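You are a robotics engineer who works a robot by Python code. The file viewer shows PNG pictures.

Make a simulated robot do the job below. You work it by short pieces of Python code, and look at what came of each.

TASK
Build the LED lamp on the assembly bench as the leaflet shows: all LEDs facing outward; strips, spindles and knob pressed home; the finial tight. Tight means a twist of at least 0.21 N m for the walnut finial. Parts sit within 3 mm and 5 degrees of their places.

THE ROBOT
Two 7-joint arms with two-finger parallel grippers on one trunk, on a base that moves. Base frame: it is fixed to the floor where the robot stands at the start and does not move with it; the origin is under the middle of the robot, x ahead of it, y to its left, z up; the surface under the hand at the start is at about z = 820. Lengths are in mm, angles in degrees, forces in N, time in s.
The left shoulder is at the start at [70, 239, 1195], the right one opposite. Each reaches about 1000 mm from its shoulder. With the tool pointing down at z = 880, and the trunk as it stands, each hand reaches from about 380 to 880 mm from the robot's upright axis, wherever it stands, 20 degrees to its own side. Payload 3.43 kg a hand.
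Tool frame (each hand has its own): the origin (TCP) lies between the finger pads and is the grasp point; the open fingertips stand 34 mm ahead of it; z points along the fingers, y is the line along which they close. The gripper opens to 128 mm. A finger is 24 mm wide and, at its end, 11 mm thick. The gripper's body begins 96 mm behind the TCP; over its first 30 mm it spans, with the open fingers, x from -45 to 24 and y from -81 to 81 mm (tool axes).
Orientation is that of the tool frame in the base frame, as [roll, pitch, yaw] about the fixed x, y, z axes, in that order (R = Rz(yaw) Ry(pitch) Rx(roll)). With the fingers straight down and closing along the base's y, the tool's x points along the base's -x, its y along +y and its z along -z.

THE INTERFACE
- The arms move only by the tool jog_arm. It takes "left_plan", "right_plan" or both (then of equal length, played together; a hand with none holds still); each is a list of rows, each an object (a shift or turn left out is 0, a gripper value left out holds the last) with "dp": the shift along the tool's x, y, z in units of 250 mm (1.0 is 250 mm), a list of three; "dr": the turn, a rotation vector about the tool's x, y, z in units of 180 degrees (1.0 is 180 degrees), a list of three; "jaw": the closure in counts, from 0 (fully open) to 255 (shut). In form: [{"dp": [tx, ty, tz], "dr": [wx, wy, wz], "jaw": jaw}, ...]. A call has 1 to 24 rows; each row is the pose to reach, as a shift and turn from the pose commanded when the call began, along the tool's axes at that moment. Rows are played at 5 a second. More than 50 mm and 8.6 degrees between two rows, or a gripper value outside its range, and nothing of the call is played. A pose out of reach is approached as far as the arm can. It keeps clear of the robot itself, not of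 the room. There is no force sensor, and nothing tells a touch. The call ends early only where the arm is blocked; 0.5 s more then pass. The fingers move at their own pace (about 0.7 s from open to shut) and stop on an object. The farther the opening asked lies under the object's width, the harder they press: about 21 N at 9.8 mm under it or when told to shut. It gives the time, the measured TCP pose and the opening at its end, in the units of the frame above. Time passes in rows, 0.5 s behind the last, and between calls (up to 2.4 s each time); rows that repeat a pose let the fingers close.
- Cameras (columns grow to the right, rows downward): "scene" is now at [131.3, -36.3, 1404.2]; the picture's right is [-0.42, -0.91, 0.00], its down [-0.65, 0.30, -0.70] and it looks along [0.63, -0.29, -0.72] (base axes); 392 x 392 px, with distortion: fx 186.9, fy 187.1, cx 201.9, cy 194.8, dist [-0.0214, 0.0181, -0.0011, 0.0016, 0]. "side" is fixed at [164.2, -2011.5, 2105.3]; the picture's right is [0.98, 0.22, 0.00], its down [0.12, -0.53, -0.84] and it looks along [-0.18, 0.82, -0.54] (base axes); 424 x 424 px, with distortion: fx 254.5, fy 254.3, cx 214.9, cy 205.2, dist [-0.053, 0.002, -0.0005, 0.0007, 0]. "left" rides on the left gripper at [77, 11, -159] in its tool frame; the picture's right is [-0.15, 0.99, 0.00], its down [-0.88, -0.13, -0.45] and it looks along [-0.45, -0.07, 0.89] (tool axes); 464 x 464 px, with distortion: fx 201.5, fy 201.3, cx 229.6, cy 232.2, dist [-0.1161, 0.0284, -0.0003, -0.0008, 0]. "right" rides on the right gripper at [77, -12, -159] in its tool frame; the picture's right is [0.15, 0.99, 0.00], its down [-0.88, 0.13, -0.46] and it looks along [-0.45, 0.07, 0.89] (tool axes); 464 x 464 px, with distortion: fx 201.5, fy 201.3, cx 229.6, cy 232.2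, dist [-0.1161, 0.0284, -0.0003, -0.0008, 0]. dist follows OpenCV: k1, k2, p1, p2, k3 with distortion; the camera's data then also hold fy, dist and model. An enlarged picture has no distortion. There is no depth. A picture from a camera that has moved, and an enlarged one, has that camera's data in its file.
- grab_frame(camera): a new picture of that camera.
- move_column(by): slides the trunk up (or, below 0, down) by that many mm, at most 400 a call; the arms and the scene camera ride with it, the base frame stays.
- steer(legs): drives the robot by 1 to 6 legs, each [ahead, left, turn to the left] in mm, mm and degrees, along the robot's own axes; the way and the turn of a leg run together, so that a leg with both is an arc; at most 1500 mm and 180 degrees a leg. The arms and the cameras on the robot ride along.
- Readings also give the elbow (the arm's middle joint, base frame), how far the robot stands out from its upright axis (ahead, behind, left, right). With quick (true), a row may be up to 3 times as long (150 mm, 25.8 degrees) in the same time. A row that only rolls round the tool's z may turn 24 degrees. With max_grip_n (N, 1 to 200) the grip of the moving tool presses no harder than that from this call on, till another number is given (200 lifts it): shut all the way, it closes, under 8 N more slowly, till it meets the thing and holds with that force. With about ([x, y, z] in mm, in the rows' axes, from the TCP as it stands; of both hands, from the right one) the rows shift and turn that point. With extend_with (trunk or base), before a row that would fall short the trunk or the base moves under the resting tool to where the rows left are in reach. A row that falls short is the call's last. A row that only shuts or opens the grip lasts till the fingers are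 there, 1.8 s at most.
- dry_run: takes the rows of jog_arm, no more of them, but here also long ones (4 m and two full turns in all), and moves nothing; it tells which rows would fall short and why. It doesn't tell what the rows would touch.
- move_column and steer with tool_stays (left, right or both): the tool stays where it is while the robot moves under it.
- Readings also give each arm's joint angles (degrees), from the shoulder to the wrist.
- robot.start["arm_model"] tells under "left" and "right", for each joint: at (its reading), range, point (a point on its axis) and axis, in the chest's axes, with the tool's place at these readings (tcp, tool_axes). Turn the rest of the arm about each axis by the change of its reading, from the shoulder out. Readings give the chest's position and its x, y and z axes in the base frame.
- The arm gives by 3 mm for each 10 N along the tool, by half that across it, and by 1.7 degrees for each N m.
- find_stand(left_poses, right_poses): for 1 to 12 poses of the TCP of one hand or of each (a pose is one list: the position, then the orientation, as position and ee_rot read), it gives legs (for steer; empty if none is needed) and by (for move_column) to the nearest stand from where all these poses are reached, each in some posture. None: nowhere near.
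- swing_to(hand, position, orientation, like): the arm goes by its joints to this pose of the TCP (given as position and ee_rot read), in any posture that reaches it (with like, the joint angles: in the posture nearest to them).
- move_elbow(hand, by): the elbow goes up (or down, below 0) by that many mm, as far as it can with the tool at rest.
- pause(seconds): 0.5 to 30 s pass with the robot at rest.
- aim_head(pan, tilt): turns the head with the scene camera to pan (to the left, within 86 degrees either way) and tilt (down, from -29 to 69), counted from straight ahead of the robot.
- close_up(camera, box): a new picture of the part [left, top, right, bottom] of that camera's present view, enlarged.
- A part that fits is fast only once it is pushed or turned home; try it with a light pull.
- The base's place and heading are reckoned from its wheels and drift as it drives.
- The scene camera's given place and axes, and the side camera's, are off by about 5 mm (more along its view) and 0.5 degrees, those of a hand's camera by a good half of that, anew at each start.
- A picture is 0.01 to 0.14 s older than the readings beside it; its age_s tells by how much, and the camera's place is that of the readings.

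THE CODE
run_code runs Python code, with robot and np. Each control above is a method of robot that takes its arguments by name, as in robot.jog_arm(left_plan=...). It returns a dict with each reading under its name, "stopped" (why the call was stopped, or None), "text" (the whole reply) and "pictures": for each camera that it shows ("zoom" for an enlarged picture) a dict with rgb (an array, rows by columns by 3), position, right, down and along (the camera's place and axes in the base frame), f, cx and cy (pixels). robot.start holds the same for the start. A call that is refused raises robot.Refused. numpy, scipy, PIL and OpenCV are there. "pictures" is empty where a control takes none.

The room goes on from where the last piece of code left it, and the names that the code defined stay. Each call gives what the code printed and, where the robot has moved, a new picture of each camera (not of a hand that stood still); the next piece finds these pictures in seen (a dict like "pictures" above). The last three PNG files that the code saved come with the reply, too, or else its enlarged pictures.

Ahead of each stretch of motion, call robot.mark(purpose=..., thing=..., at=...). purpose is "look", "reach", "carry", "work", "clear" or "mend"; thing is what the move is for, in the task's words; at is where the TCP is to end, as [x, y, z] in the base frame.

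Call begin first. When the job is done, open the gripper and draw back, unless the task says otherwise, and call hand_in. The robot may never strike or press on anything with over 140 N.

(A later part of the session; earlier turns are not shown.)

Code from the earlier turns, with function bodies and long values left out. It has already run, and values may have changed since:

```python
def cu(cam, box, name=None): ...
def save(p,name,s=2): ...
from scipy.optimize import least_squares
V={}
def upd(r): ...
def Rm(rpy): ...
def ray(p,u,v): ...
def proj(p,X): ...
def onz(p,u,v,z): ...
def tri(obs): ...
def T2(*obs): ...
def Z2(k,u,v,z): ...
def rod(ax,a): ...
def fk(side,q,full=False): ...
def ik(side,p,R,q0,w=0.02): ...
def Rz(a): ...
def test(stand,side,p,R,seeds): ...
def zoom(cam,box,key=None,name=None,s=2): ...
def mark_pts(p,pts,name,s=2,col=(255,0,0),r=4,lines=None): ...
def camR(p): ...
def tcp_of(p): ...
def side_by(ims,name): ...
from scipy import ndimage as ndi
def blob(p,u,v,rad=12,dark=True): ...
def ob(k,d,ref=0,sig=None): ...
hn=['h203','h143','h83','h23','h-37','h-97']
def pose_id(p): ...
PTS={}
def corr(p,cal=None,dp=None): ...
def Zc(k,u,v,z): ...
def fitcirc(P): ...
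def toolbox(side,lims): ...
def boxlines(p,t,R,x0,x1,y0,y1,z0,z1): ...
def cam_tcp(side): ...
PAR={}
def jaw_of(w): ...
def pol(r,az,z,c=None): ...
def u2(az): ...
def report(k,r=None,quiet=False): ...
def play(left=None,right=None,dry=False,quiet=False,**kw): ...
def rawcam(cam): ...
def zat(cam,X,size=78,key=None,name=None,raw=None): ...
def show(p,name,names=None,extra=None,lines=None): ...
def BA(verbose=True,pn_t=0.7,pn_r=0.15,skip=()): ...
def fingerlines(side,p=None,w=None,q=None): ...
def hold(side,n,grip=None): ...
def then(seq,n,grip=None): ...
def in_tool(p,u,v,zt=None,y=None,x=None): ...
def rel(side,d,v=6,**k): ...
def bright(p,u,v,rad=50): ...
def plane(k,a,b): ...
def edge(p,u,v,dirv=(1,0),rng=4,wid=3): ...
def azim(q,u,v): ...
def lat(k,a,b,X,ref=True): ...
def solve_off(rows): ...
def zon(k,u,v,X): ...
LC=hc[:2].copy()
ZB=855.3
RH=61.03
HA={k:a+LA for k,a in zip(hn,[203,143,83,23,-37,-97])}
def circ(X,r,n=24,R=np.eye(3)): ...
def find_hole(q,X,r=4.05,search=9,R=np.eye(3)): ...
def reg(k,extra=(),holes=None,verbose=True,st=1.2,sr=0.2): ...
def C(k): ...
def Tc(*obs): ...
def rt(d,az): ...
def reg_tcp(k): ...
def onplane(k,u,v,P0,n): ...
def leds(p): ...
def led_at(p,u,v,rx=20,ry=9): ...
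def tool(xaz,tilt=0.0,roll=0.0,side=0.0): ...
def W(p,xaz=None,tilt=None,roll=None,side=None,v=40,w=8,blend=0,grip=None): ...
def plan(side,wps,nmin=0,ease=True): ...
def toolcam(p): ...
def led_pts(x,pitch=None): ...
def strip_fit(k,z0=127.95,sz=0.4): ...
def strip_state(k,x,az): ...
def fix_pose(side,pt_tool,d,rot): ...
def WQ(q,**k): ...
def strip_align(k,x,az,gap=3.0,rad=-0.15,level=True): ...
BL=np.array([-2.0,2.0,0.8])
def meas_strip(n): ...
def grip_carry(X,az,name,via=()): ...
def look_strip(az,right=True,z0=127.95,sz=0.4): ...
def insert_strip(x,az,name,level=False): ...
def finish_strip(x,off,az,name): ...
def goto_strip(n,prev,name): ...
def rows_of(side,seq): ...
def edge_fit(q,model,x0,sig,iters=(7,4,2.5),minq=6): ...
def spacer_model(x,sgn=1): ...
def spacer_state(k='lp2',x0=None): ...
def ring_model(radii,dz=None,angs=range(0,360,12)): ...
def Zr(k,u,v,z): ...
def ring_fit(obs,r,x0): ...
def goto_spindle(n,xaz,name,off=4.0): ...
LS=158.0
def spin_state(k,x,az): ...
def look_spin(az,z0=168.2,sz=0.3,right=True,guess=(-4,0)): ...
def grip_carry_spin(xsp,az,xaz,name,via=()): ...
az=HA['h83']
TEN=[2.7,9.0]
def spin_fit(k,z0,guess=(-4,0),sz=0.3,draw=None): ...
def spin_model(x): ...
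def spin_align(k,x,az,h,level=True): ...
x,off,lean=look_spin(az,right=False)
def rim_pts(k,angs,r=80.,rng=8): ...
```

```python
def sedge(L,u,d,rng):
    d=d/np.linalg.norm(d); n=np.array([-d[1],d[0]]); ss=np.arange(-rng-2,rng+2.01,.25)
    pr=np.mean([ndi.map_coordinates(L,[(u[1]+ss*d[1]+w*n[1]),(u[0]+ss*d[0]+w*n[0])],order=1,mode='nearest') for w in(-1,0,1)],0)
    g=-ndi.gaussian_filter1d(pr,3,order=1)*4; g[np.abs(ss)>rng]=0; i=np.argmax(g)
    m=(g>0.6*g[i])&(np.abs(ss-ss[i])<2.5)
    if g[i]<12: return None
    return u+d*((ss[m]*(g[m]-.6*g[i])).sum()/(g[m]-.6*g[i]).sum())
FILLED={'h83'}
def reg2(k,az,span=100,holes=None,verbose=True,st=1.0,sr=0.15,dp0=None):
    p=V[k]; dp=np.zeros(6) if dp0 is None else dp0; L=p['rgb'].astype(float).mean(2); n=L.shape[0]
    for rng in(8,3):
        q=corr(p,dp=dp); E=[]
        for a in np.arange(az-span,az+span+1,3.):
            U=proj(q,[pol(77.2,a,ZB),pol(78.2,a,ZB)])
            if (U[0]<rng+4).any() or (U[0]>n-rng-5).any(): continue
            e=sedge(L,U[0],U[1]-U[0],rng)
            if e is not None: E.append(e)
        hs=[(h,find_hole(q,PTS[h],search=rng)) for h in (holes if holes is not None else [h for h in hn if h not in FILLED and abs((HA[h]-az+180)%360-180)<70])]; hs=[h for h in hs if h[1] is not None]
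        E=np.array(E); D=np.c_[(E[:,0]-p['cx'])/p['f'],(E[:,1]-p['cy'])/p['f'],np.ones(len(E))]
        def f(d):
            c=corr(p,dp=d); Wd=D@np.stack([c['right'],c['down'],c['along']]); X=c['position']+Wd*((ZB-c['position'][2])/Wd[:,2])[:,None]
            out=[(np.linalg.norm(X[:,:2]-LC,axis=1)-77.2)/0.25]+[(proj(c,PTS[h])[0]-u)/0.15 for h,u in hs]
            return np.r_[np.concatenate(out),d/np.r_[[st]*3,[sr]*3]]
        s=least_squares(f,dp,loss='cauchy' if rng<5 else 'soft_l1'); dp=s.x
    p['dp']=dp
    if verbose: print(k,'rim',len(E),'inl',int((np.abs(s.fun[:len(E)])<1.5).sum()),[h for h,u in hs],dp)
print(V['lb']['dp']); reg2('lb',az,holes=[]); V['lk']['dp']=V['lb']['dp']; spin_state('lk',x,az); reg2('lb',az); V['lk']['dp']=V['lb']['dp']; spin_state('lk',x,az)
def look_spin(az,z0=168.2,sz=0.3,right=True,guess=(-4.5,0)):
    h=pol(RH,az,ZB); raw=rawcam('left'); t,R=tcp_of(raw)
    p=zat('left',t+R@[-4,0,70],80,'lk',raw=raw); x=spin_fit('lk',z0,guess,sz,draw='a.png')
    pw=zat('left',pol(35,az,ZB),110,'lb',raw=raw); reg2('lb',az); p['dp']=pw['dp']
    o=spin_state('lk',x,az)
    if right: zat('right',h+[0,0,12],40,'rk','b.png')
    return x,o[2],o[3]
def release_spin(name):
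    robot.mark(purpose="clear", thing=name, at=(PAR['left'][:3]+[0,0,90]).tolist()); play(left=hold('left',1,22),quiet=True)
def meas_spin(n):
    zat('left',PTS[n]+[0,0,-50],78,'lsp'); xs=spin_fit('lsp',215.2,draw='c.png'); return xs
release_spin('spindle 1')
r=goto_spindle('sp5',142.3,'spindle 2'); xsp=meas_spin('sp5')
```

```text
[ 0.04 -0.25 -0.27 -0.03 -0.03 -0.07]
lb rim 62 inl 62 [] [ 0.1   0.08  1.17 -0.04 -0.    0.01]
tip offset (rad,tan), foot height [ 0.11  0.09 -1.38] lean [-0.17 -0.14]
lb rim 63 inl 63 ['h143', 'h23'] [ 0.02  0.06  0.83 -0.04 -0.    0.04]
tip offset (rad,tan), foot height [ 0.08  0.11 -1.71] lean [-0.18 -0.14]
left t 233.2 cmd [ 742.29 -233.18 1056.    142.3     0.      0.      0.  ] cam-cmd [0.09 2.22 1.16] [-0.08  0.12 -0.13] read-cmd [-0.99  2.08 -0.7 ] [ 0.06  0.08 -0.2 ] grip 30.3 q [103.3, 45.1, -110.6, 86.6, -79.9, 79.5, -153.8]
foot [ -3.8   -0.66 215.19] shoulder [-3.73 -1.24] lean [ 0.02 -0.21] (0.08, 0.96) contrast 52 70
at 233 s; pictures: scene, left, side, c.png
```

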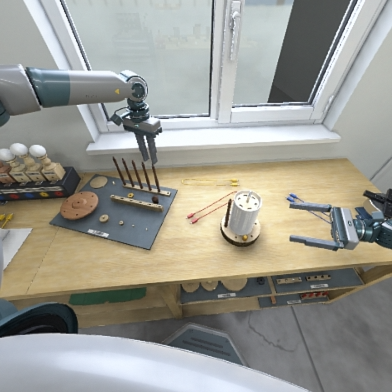

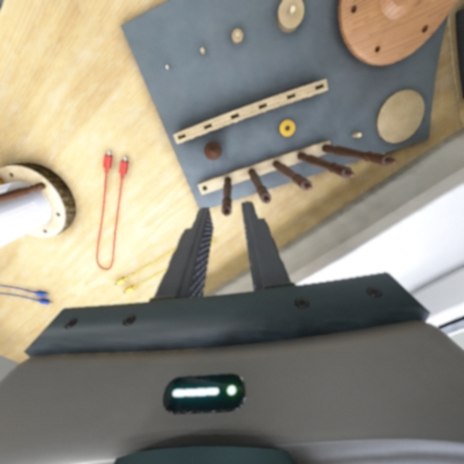

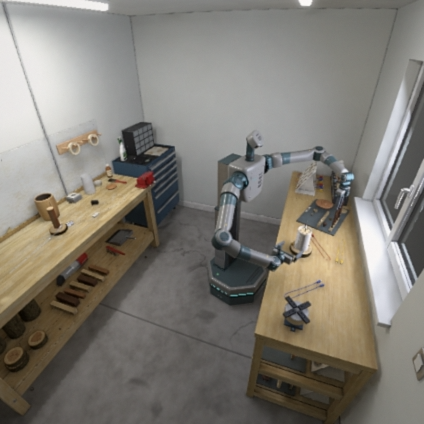

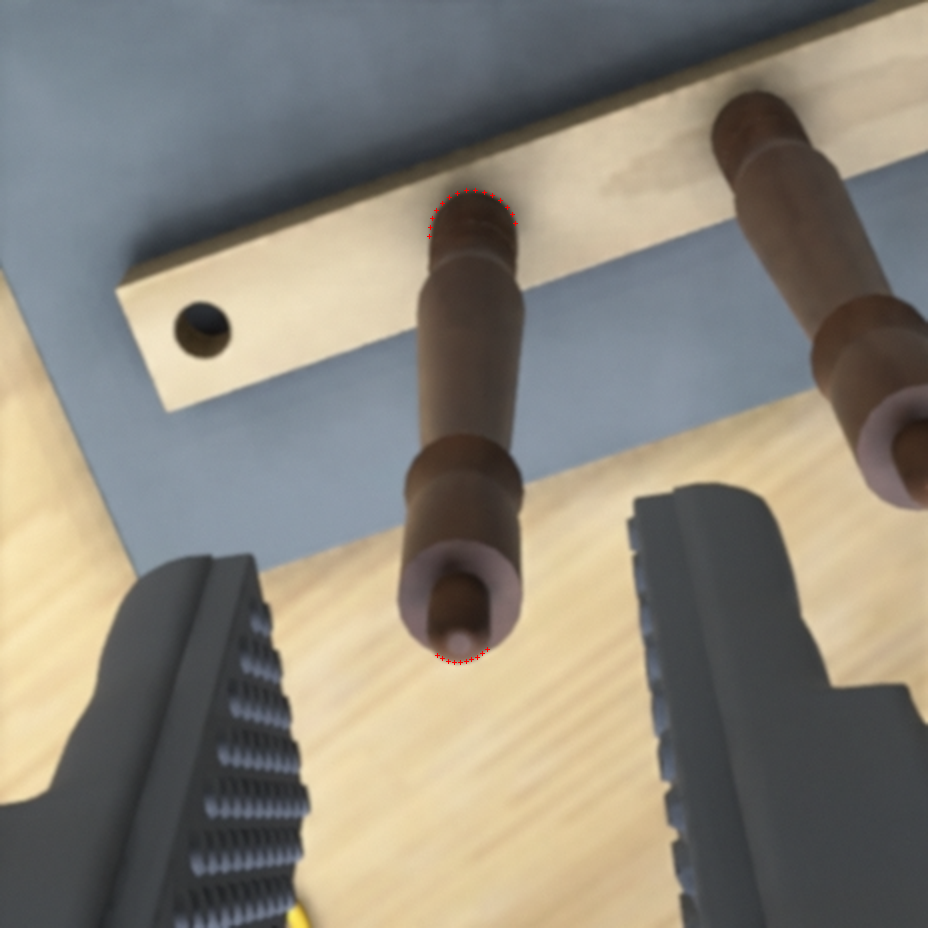

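```python
import inspect
RR=76.92
def reg2(k,az,span=100,holes=None,verbose=True,st=1.0,sr=0.15,dp0=None):
    p=V[k]; dp=np.zeros(6) if dp0 is None else dp0; L=p['rgb'].astype(float).mean(2); n=L.shape[0]
    for rng in(8,3):
        q=corr(p,dp=dp); E=[]
        for a in np.arange(az-span,az+span+1,3.):
            U=proj(q,[pol(RR,a,ZB),pol(RR+1,a,ZB)])
            if (U[0]<rng+4).any() or (U[0]>n-rng-5).any(): continue
            e=sedge(L,U[0],U[1]-U[0],rng)
            if e is not None: E.append(e)
        hs=[(h,find_hole(q,PTS[h],search=rng)) for h in (holes if holes is not None else [h for h in hn if h not in FILLED and 30<abs((HA[h]-az+180)%360-180)<70])]; hs=[h for h in hs if h[1] is not None]
        E=np.array(E); D=np.c_[(E[:,0]-p['cx'])/p['f'],(E[:,1]-p['cy'])/p['f'],np.ones(len(E))]
        def f(d):
            c=corr(p,dp=d); Wd=D@np.stack([c['right'],c['down'],c['along']]); X=c['position']+Wd*((ZB-c['position'][2])/Wd[:,2])[:,None]
            out=[(np.linalg.norm(X[:,:2]-LC,axis=1)-RR)/0.25]+[(proj(c,PTS[h])[0]-u)/0.15 for h,u in hs]
            return np.r_[np.concatenate(out),d/np.r_[[st]*3,[sr]*3]]
        s=least_squares(f,dp,loss='cauchy' if rng<5 else 'soft_l1'); dp=s.x
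    p['dp']=dp
    if verbose: print(k,'rim',len(E),'inl',int((np.abs(s.fun[:len(E)])<1.5).sum()),[h for h,u in hs],dp)
def grip_carry_spin(xsp,az,xaz,name,via=()):
    sh=xsp[:3]+LS*np.array([xsp[3],xsp[4],-1]); d=tool(PAR['left'][3])@np.array([sh[0]+4,sh[1],47]); p0=PAR['left'][:3].copy()
    robot.mark(purpose="reach", thing=name, at=(p0+d).tolist())
    r=play(left=then(plan('left',[W(p0+[d[0],d[1],-14],v=14,blend=.5),W(p0+d,v=16)]),1,0),quiet=True)
    print('grip',r['left_grip_width']); assert 9.5<r['left_grip_width']<12.5
    tg=pol(RH,az,0)+4.6*u2(xaz)-BL; zz=lambda z: np.r_[tg[:2],z]
    robot.mark(purpose="carry", thing=name, at=zz(1020).tolist())
    p0=PAR['left'][:3].copy(); out=u2(az)
    wp=[W(p0+[0,0,22],v=14,blend=.6),W([p0[0],p0[1],1225],v=42,blend=1.1)]+list(via)+[W(zz(1225)+10*out,xaz,v=45,w=8.3,blend=1.1),W(zz(1075)+4*out,v=36,blend=1),W(zz(ZB+16+168.2-.8)+0.3*out,v=14)]
    r=play(left=plan('left',wp))
    return look_spin(az)
def finish_spin(x,off,lean,az,name,key):
    if np.hypot(*off[:2])>1.6 or np.hypot(*lean)>0.4:
        q=spin_align('lk',x,az,13,True); play(left=plan('left',[WQ(q,v=2.5)]),quiet=True)
        x,off,lean=look_spin(az,right=False); assert np.hypot(*off[:2])<1.6
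    q=spin_align('lk',x,az,11.5,False); q2=q.copy(); q2[2]-=8
    robot.mark(purpose="work", thing=name, at=(q2[:3]-[0,0,6]).tolist())
    play(left=plan('left',[WQ(q,v=2.5),WQ(q2,v=3.5)]),quiet=True)
    x,off,lean=look_spin(az,right=False)
    if off[2]>6 or np.hypot(*off[:2])>0.8: print('NOT IN'); return x,off,lean
    play(left=then(rel('left',[0,0,-(3.5+2.8)-6.3],v=3.5),1))
    x,off,lean=look_spin(az,right=False)
    play(left=rel('left',[0,0,7.3],v=4)); FILLED.add(key)
    return look_spin(az)
az=HA['h143']
x,off,lean=grip_carry_spin(xsp,az,az,'spindle 2')
```

```text
grip 11.3
left t 241.5 cmd [ 427.15 -501.47 1038.7   142.26    0.      0.      0.  ] cam-cmd [-2.32  1.24  2.06] [-0.04  0.19 -0.07] read-cmd [-1.35  1.97  1.7 ] [ 0.06  0.08 -0.16] grip 11.3 q [108.1, 8.9, -111.9, 108.1, -77.9, 67.0, -99.5]
foot [ -4.11   0.68 168.2 ] shoulder [-4.83 -0.08] lean [-0.26 -0.28] (0.13, 0.68) contrast 35 112
lb rim 66 inl 66 ['h203'] [ 0.75  0.09 -0.94  0.04 -0.09 -0.3 ]
tip offset (rad,tan), foot height [ 0.3  -0.06 16.36] lean [-0.34  0.21]
at 241 s; pictures: scene, left, side, a.png, b.png
```

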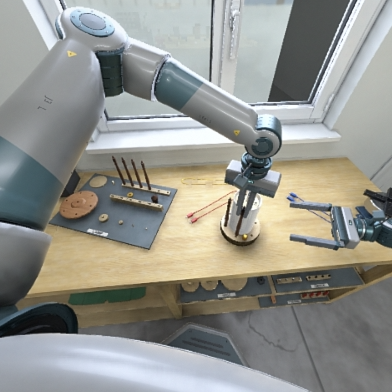

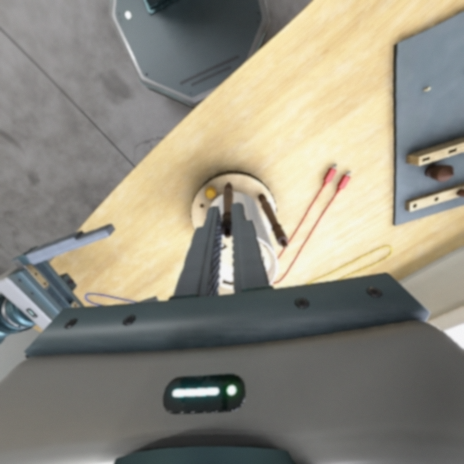

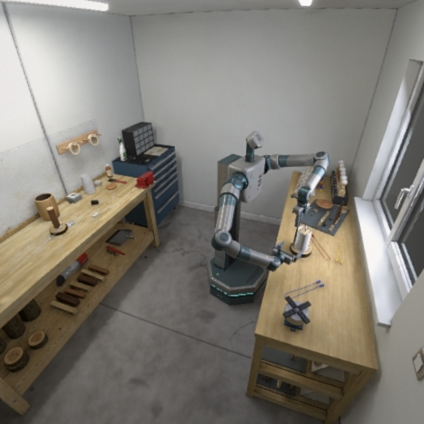

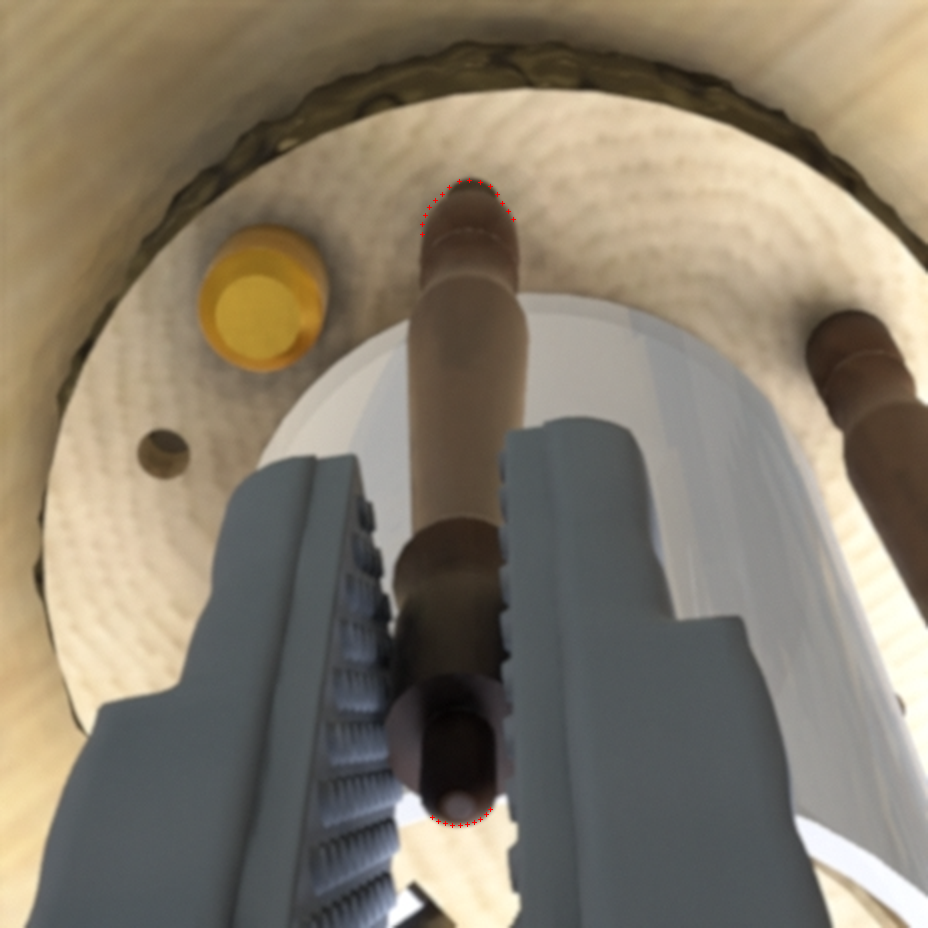

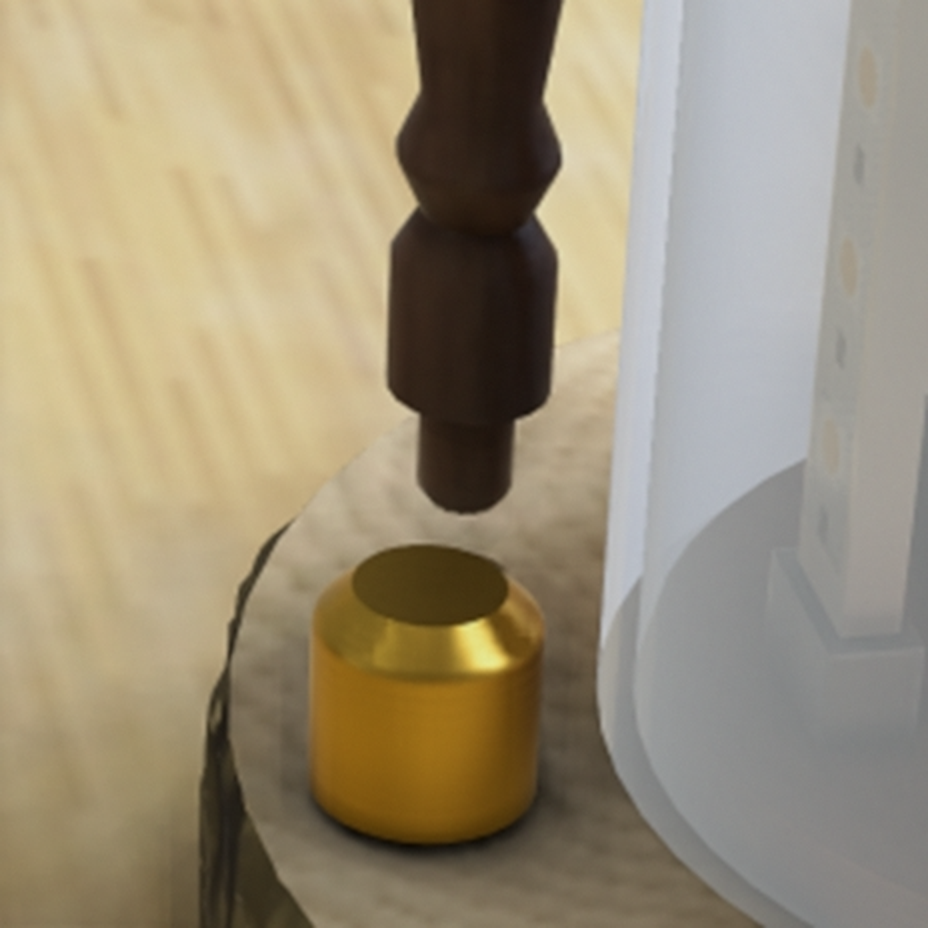

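```python
def spin_model(x):
    P=[];T=[]
    for a in list(range(-88,-39,6))+list(range(40,89,6)): P.append(x[:3]+[0,0,-2]+6.64*u2(a)); T.append(u2(a+90))
    c=x[:3]+(LS+TEN[1])*np.array([x[3],x[4],-1])
    for a in range(126,235,12): P.append(c+TEN[0]*u2(a)); T.append(u2(a+90))
    return np.array(P),np.array(T)
x=spin_fit('lk',168.2,draw='a.png'); tip,ax,off,lean=spin_state('lk',x,az)
p=zat('right',np.r_[LC,860],85,'rb'); reg('rb',holes=['h203','h-97','h-37']); V['rk']['dp']=p['dp']
n,o,d=lat('rk',(417,450),(513,453),pol(RH,az,0)); print(n,o,d,'left cam',n@(tip-pol(RH,az,0))[:2], zon('rk',465,500,pol(RH,az,0))[2]-ZB, zon('rk',470,392,pol(RH,az,0))[2]-ZB)
```

```text
foot [ -4.89   0.58 168.2 ] shoulder [-4.87 -0.09] lean [ 0.01 -0.24] (0.12, 0.96) contrast 35 112
tip offset (rad,tan), foot height [-0.53  0.05 16.35] lean [-0.07  0.18]
rb ['h203', 'h-97', 'h-37'] [ 0.06  0.13 -0.08 -0.09 -0.09  0.02] res 0.06
[-0.93  0.38] 0.05514354845246444 7.760609772161614 left cam -0.5012142496970634 7.509204822865513 17.8806459884604
at 241 s; pictures: a.png
```

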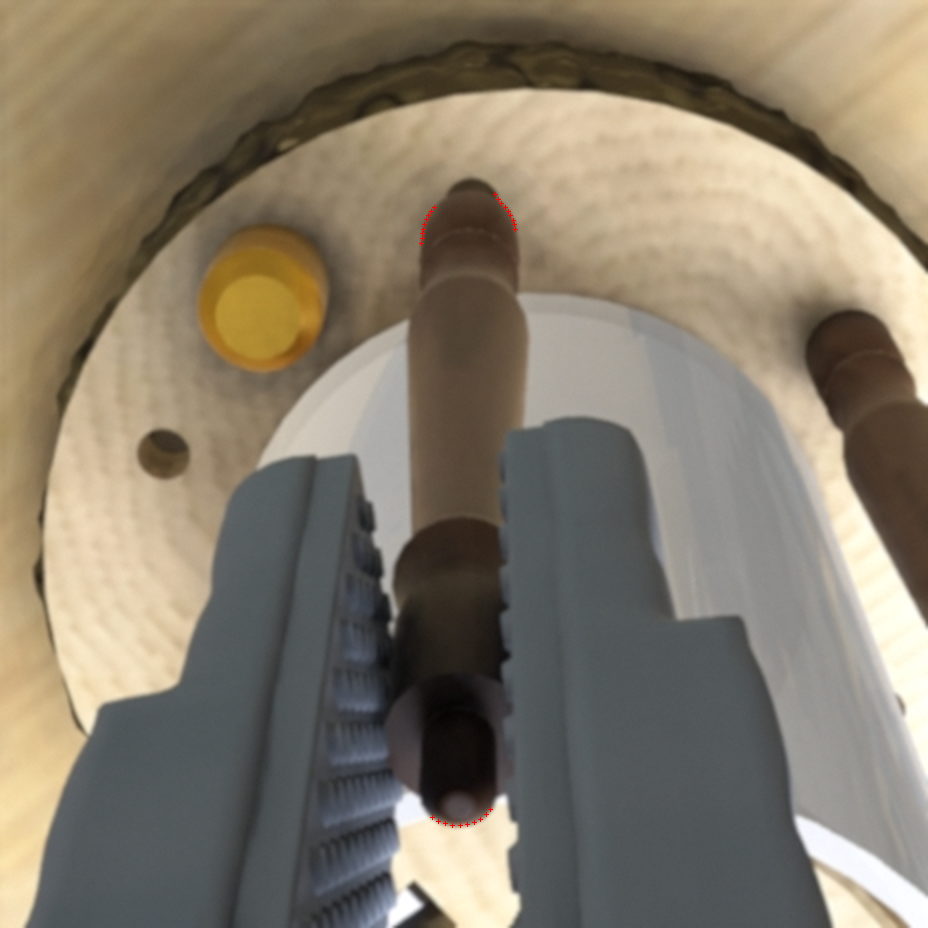

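```python
def spin_state(k,x,az):
    t,R=reg_tcp(k); b=t+R@(x[:3]+[.3,0,0]); ax=R@np.array([x[3],x[4],-1.]); ax/=np.linalg.norm(ax); tip=b-11*ax
    off=rt(tip-pol(RH,az,ZB),az); off[2]=b[2]-ZB; lean=np.degrees(rt(ax,az)[:2])
    print('tip offset (rad,tan), foot height',off,'lean',lean); return tip,ax,off,lean
tip,ax,off,lean=spin_state('lk',x,az)
x,off,lean=finish_spin(x,off,lean,az,'spindle 2','h143')
p=zat('scene',pol(RH,az,ZB+12),30,'sk','c.png')
```

```text
tip offset (rad,tan), foot height [-0.23  0.05 16.35] lean [-0.07  0.18]
tip offset (rad,tan), foot height [-0.23  0.05 16.35] lean [-0.07  0.18]
foot [ -4.73   0.5  168.19] shoulder [-4.7   0.03] lean [ 0.01 -0.17] (0.13, 0.93) contrast 32 58
lb rim 64 inl 64 ['h203'] [-0.27 -0.    0.21 -0.03  0.02 -0.29]
tip offset (rad,tan), foot height [0.17 0.15 3.49] lean [-0.01  0.21]
left t 244.5 cmd [ 427.   -501.28 1013.25  142.26    0.      0.      0.  ] cam-cmd [-1.53  3.09  8.75] [-0.03 -0.07 -0.05] read-cmd [-1.9   2.48  8.15] [ 0.08 -0.06 -0.06] grip 11.3 q [106.7, 8.2, -113.7, 107.8, -79.7, 65.3, -98.8]
foot [ -4.49   0.3  168.15] shoulder [-4.63 -0.06] lean [-0.05 -0.13] (0.13, 0.86) contrast 44 60
lb rim 65 inl 65 ['h203'] [ 0.16 -1.18 -1.08 -0.05 -0.01 -0.31]
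tip offset (rad,tan), foot height [-0.   -0.14 -2.47] lean [0.07 0.12]
left t 245.4 cmd [ 427.   -501.28 1020.55  142.26    0.      0.      0.  ] cam-cmd [-1.29  3.05  1.47] [-0.01 -0.02 -0.06] read-cmd [-1.7   2.38  0.85] [ 0.08 -0.06 -0.06] grip 11.3 q [106.8, 8.2, -113.6, 108.0, -79.7, 65.4, -98.7]
foot [ -4.35   0.26 168.15] shoulder [-4.73 -0.12] lean [-0.14 -0.14] (0.19, 0.89) contrast 43 57
lb rim 65 inl 65 ['h203'] [ 0.15 -1.31 -1.06 -0.04 -0.02 -0.32]
tip offset (rad,tan), foot height [ 0.05 -0.14 -2.42] lean [-0.08  0.13]
at 245 s; pictures: scene, left, side, a.png, b.png, c.png
```

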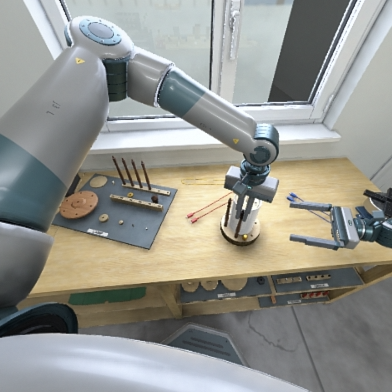

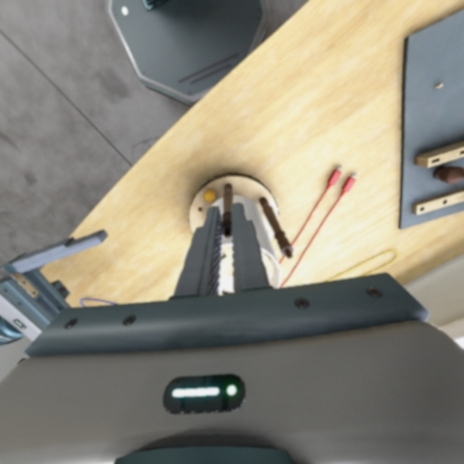

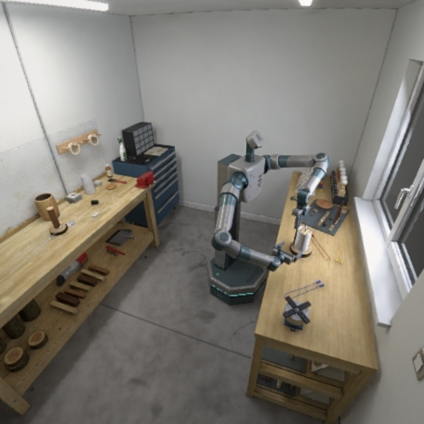

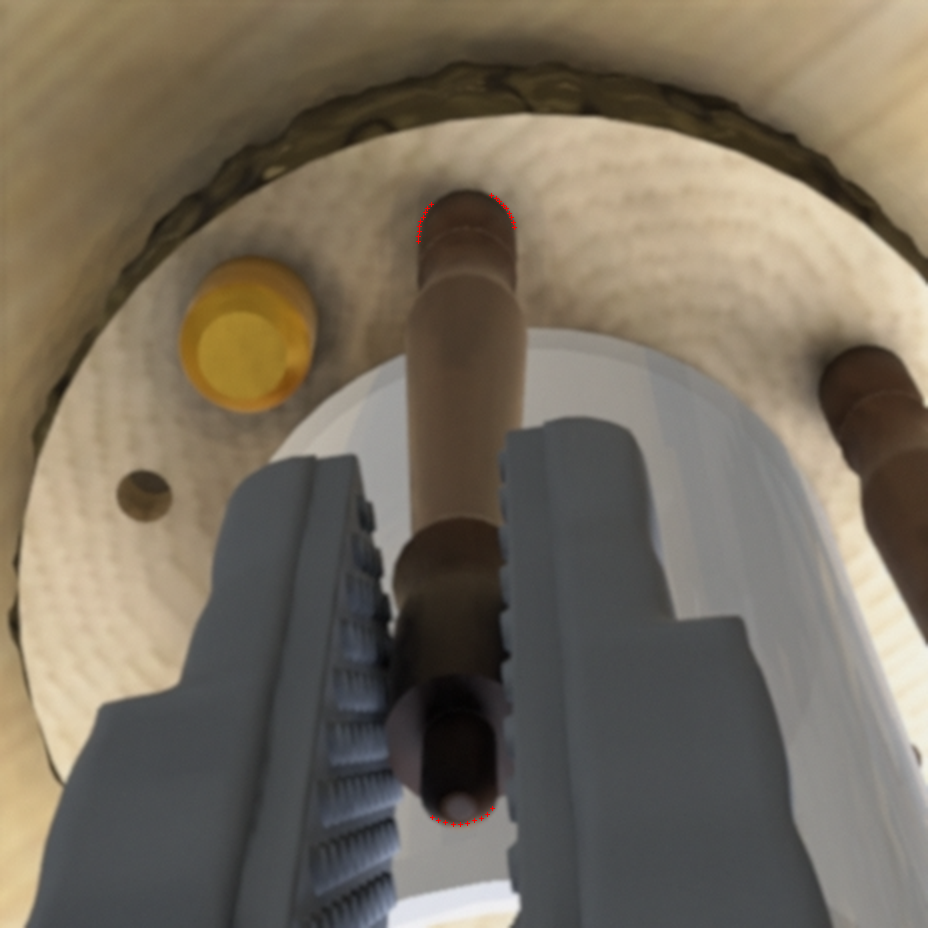

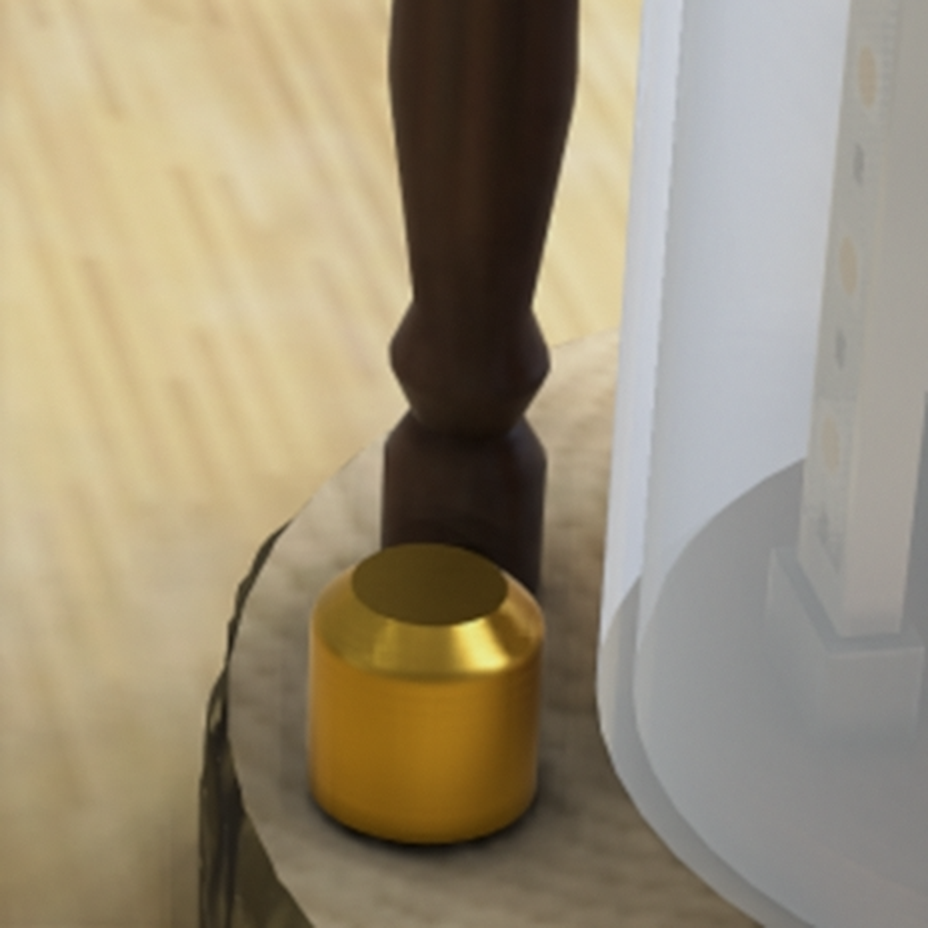

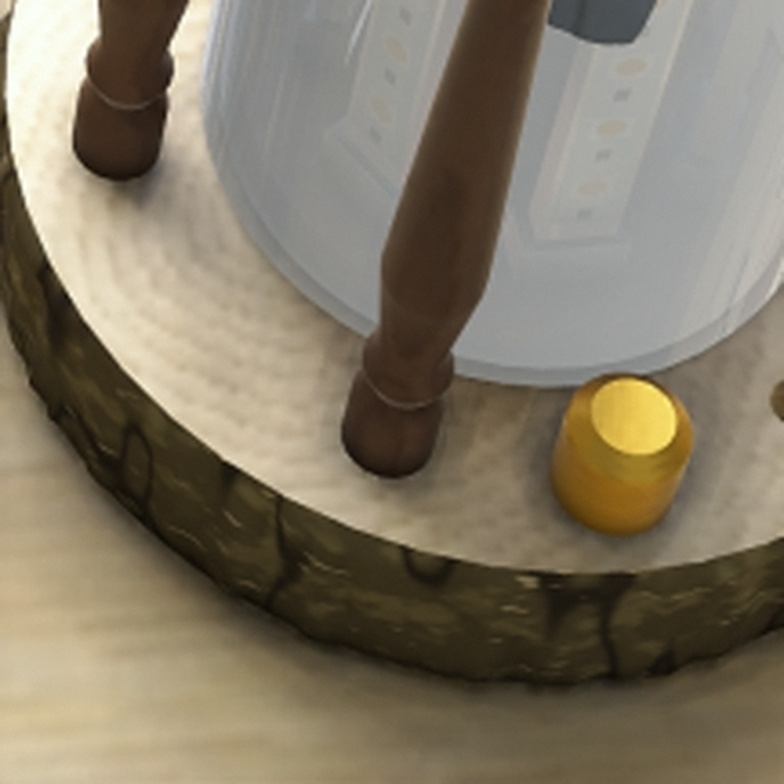

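```python
release_spin('spindle 2')
r=goto_spindle('sp4',175,'spindle 3'); xsp=meas_spin('sp4')
assert abs(xsp[0]+4)<3 and abs(xsp[1])<3
az=HA['h203']
x,off,lean=grip_carry_spin(xsp,az,az,'spindle 3')
```

```text
left t 250.4 cmd [ 761.91 -195.39 1056.    175.      0.      0.      0.  ] cam-cmd [-0.2   1.67  1.43] [0.   0.13 0.04] read-cmd [-0.81  1.39  1.3 ] [0.12 0.19 0.1 ] grip 30.0 q [108.5, 46.4, -119.0, 83.9, -75.4, 76.5, -127.3]
foot [ -3.69  -0.68 215.18] shoulder [-3.52 -0.85] lean [ 0.06 -0.06] (0.06, 0.96) contrast 51 62
grip 10.7
left t 259.1 cmd [ 418.27 -566.8  1038.7   202.26    0.      0.      0.  ] cam-cmd [-2.31  1.23  1.32] [-0.12  0.18 -0.15] read-cmd [-3.27  1.7   1.2 ] [-0.02  0.32 -0.26] grip 10.7 q [114.2, -2.8, -120.2, 97.0, -65.8, 58.2, -46.6]
foot [ -5.19   0.44 168.21] shoulder [-4.82 -0.07] lean [ 0.13 -0.19] (0.17, 1.0) contrast 47 112
lb rim 66 inl 66 ['h-97'] [-0.24  0.87  0.03  0.04  0.01 -0.36]
tip offset (rad,tan), foot height [ 1.18 -0.36 16.52] lean [-0.07  0.18]
at 259 s; pictures: scene, left, side, c.png, a.png, b.png
```

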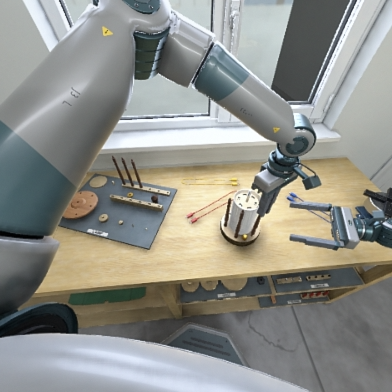

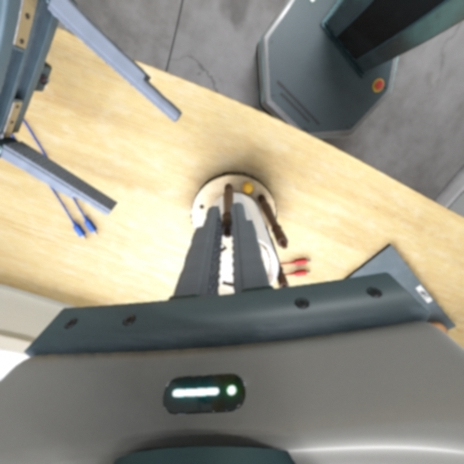

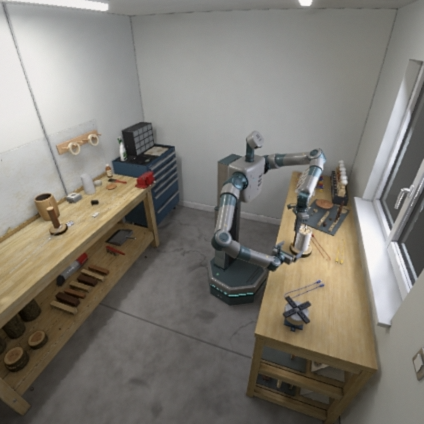

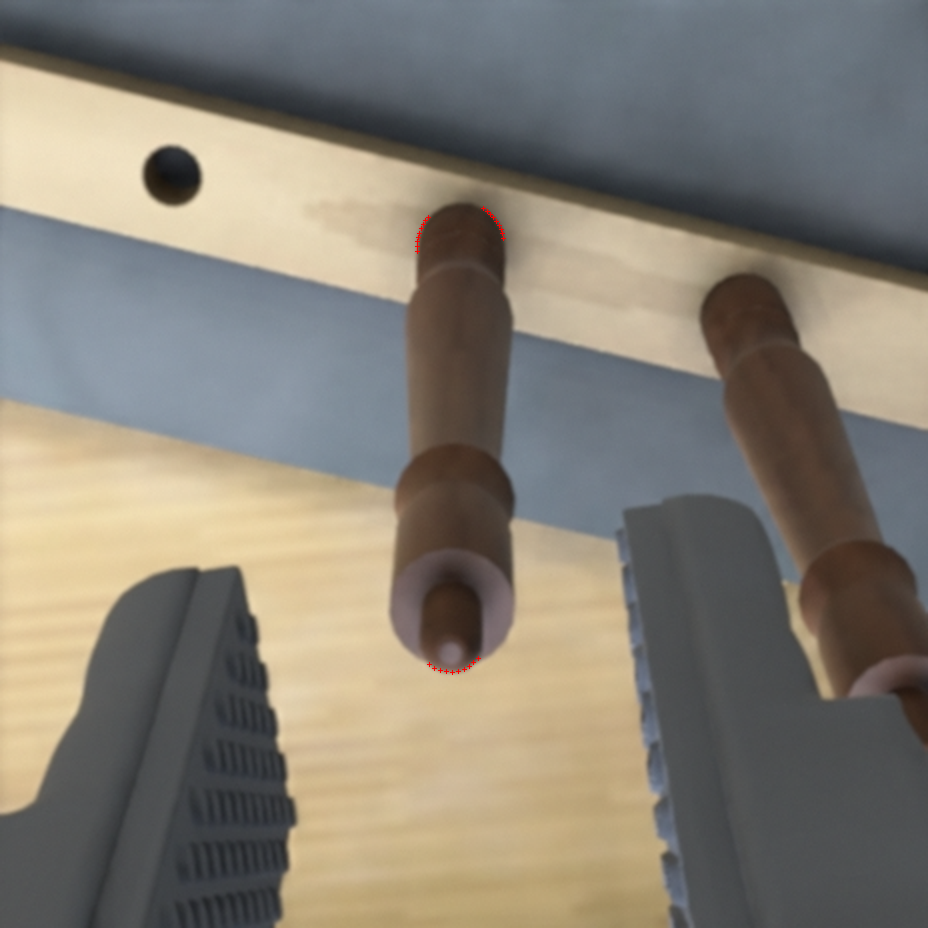

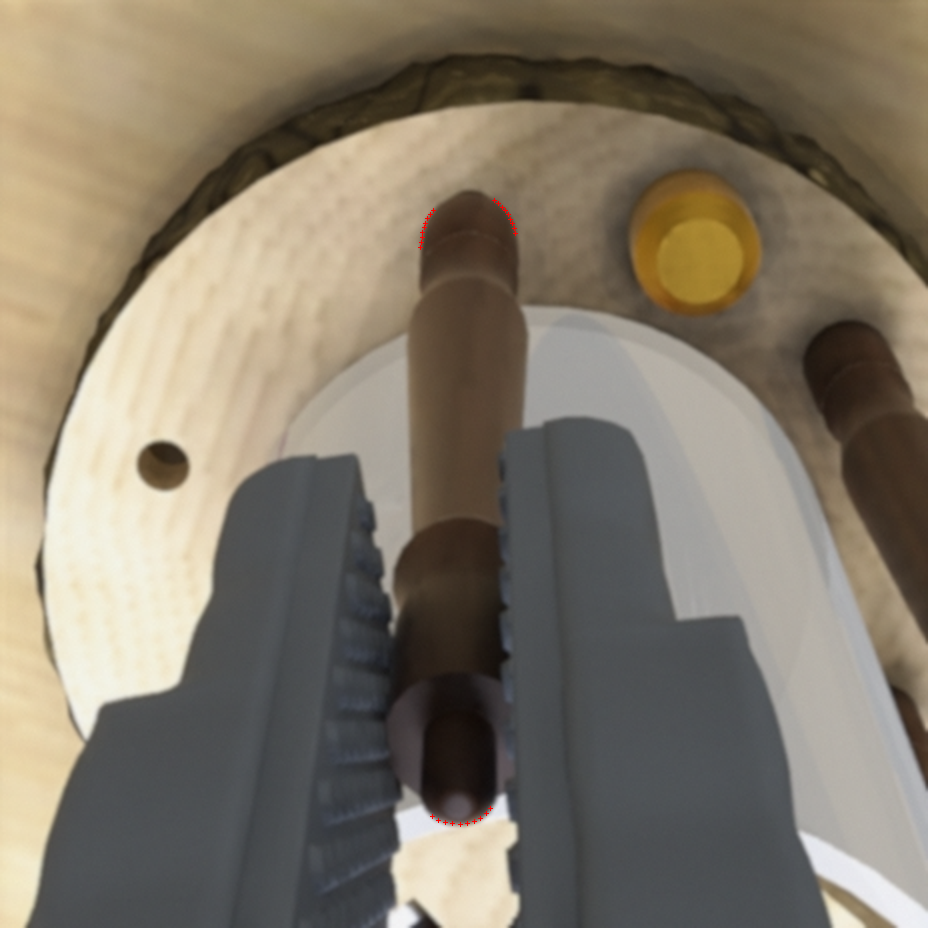

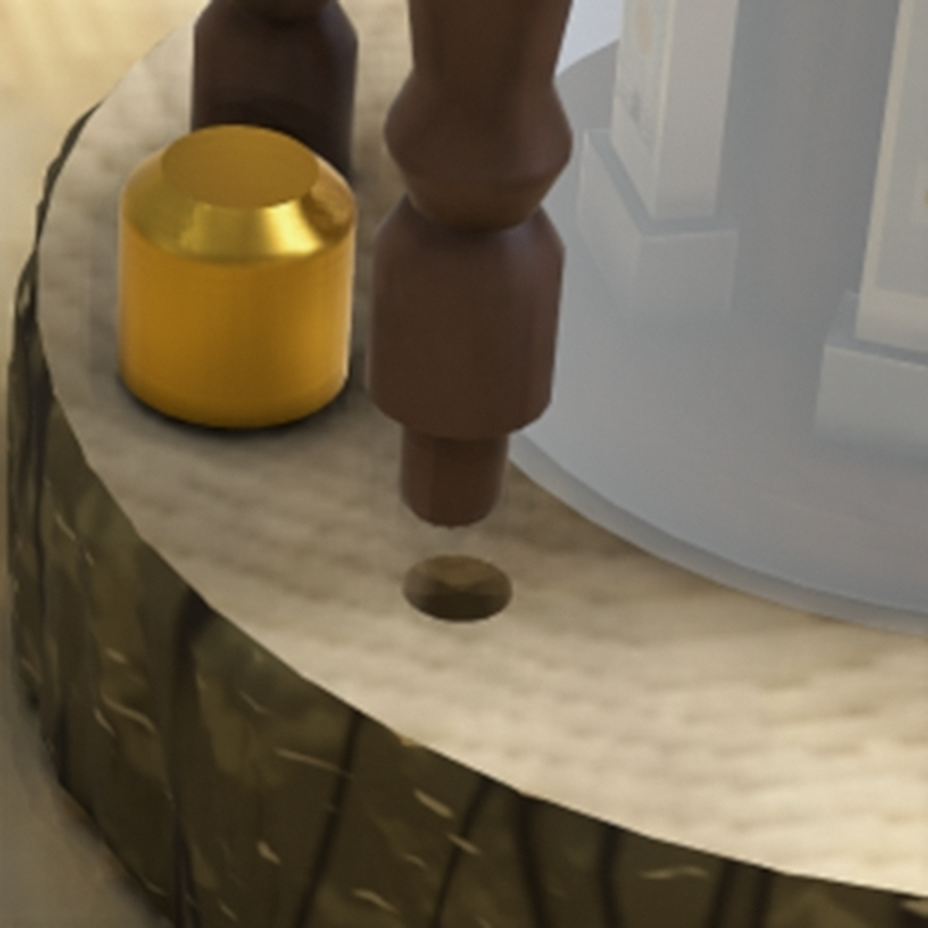

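```python
import inspect
x,off,lean=finish_spin(x,off,lean,az,'spindle 3','h203')
```

```text
tip offset (rad,tan), foot height [ 1.18 -0.36 16.52] lean [-0.07  0.18]
foot [ -5.05   0.47 168.18] shoulder [-4.65  0.03] lean [ 0.14 -0.16] (0.12, 0.86) contrast 35 56
lb rim 66 inl 66 ['h-97'] [-1.14  1.13 -1.1   0.03  0.1  -0.3 ]
tip offset (rad,tan), foot height [0.36 0.02 2.27] lean [-0.1   0.24]
left t 262.5 cmd [ 419.5  -566.68 1013.08  202.26    0.      0.      0.  ] cam-cmd [-2.41  1.24  9.34] [ 0.2  -0.26 -0.13] read-cmd [-3.6   2.18  8.32] [ 0.13 -0.05 -0.26] grip 10.7 q [113.4, -4.1, -122.3, 96.4, -66.3, 56.4, -46.5]
foot [ -4.34   0.59 168.15] shoulder [-4.8  -0.14] lean [-0.17 -0.26] (0.17, 0.93) contrast 46 56
lb rim 66 inl 66 ['h-97'] [-0.53  0.71 -1.1  -0.02  0.06 -0.5 ]
tip offset (rad,tan), foot height [ 0.06 -0.19 -2.2 ] lean [0.1  0.36]
left t 263.4 cmd [ 419.5  -566.68 1020.38  202.26    0.      0.      0.  ] cam-cmd [-2.13  1.22  1.91] [ 0.27 -0.22 -0.13] read-cmd [-3.4   2.18  0.92] [ 0.13 -0.05 -0.26] grip 10.7 q [113.6, -4.0, -122.2, 96.6, -66.3, 56.4, -46.4]
foot [ -4.     0.37 168.16] shoulder [-4.94 -0.22] lean [-0.34 -0.21] (0.13, 0.93) contrast 49 59
lb rim 66 inl 66 ['h-97'] [-0.47  0.81 -1.11 -0.01  0.05 -0.49]
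tip offset (rad,tan), foot height [ 0.05 -0.19 -2.34] lean [-0.08  0.39]
at 263 s; pictures: scene, left, side, a.png, b.png
```

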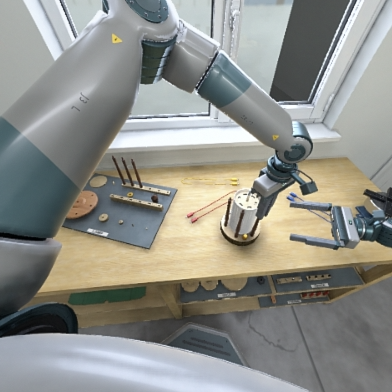

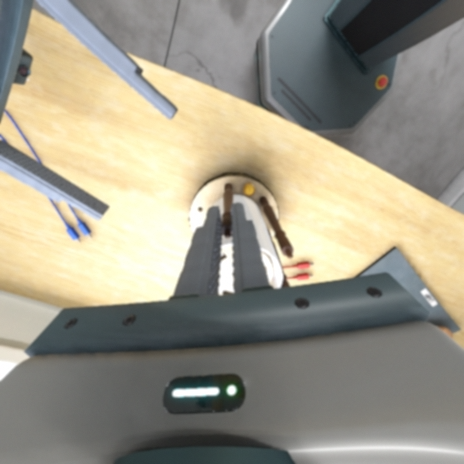

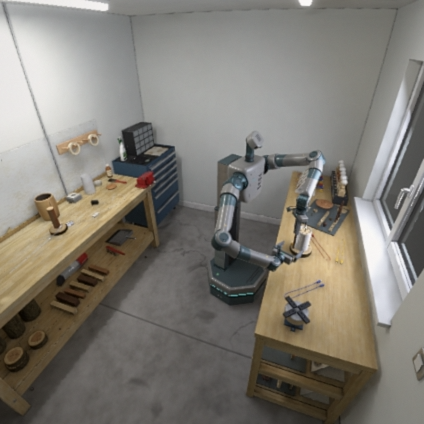

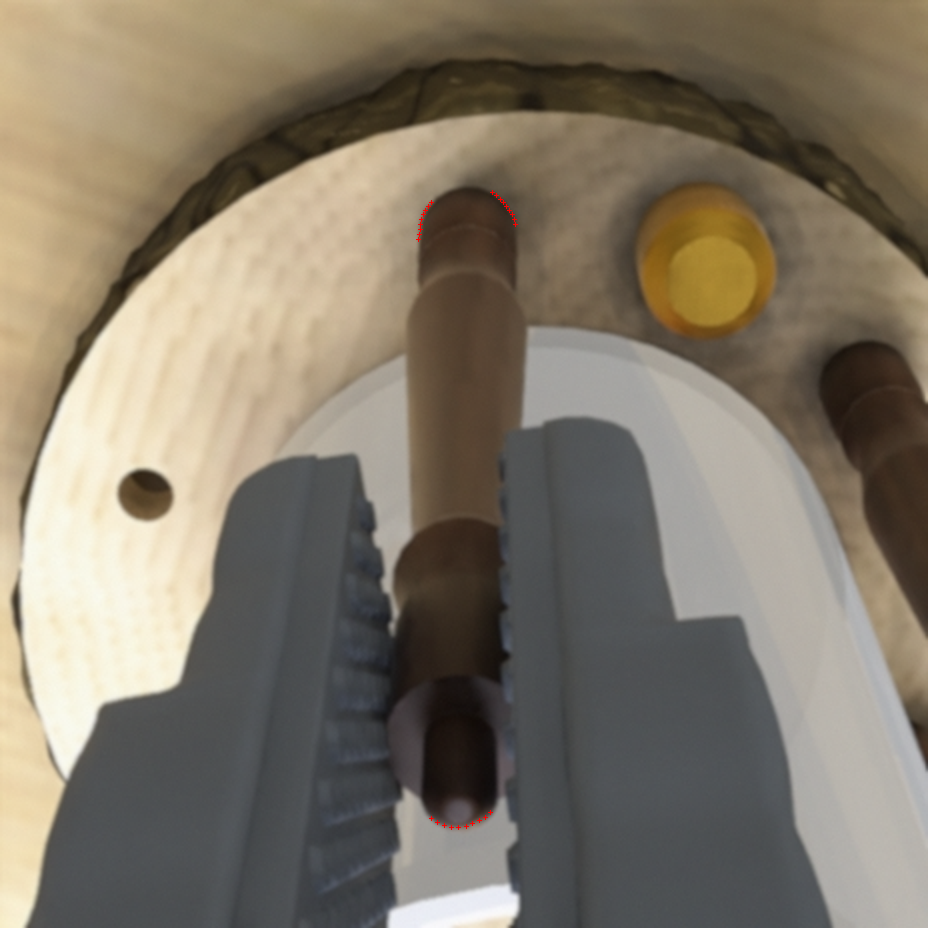

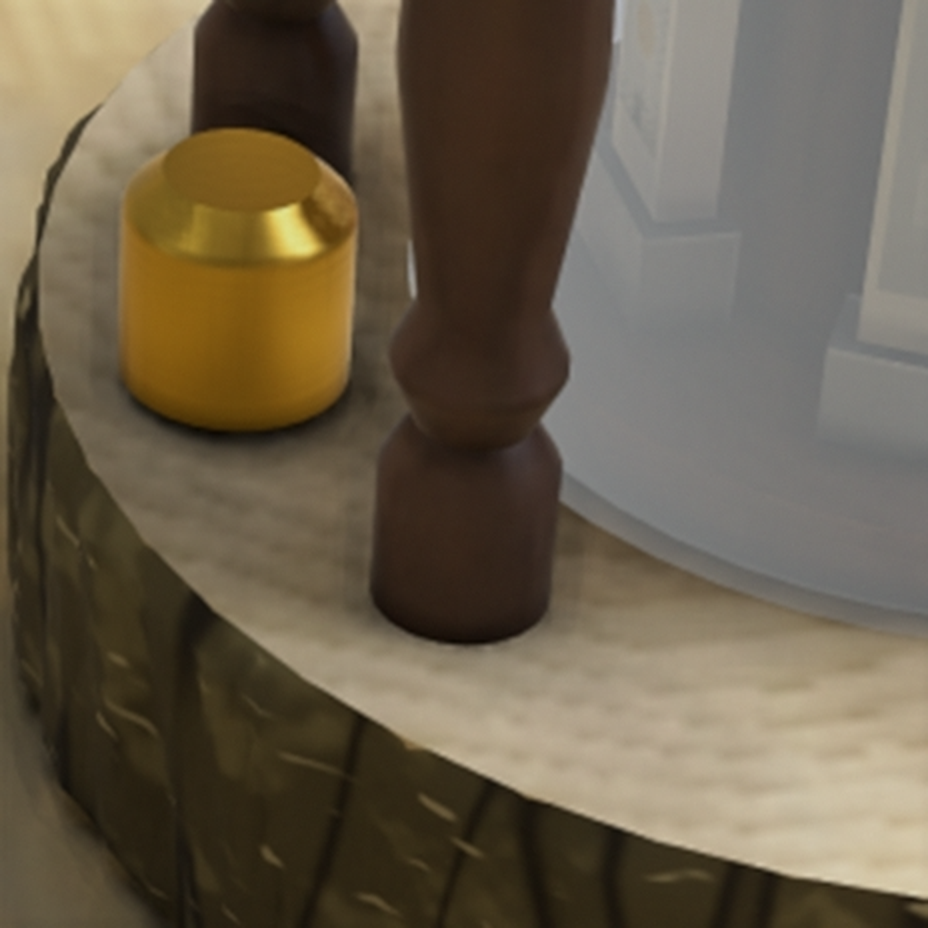

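```python
release_spin('spindle 3'); goto_spindle('sp3',225,'spindle 4'); xsp=meas_spin('sp3'); print(xsp)
```

```text
left t 269.9 cmd [ 783.57 -158.78 1056.    225.      0.      0.      0.  ] cam-cmd [-0.65  0.71  2.57] [-0.02  0.11  0.16] read-cmd [0.13 1.38 0.9 ] [-0.    0.14  0.2 ] grip 30.1 q [111.1, 47.3, -124.7, 80.1, -72.1, 74.4, -83.9]
foot [ -3.93   0.21 215.18] shoulder [-3.74  0.35] lean [0.07 0.05] (0.1, 0.96) contrast 53 26
[ -3.93   0.21 215.18   0.     0.  ]
at 270 s; pictures: scene, left, side, c.png
```

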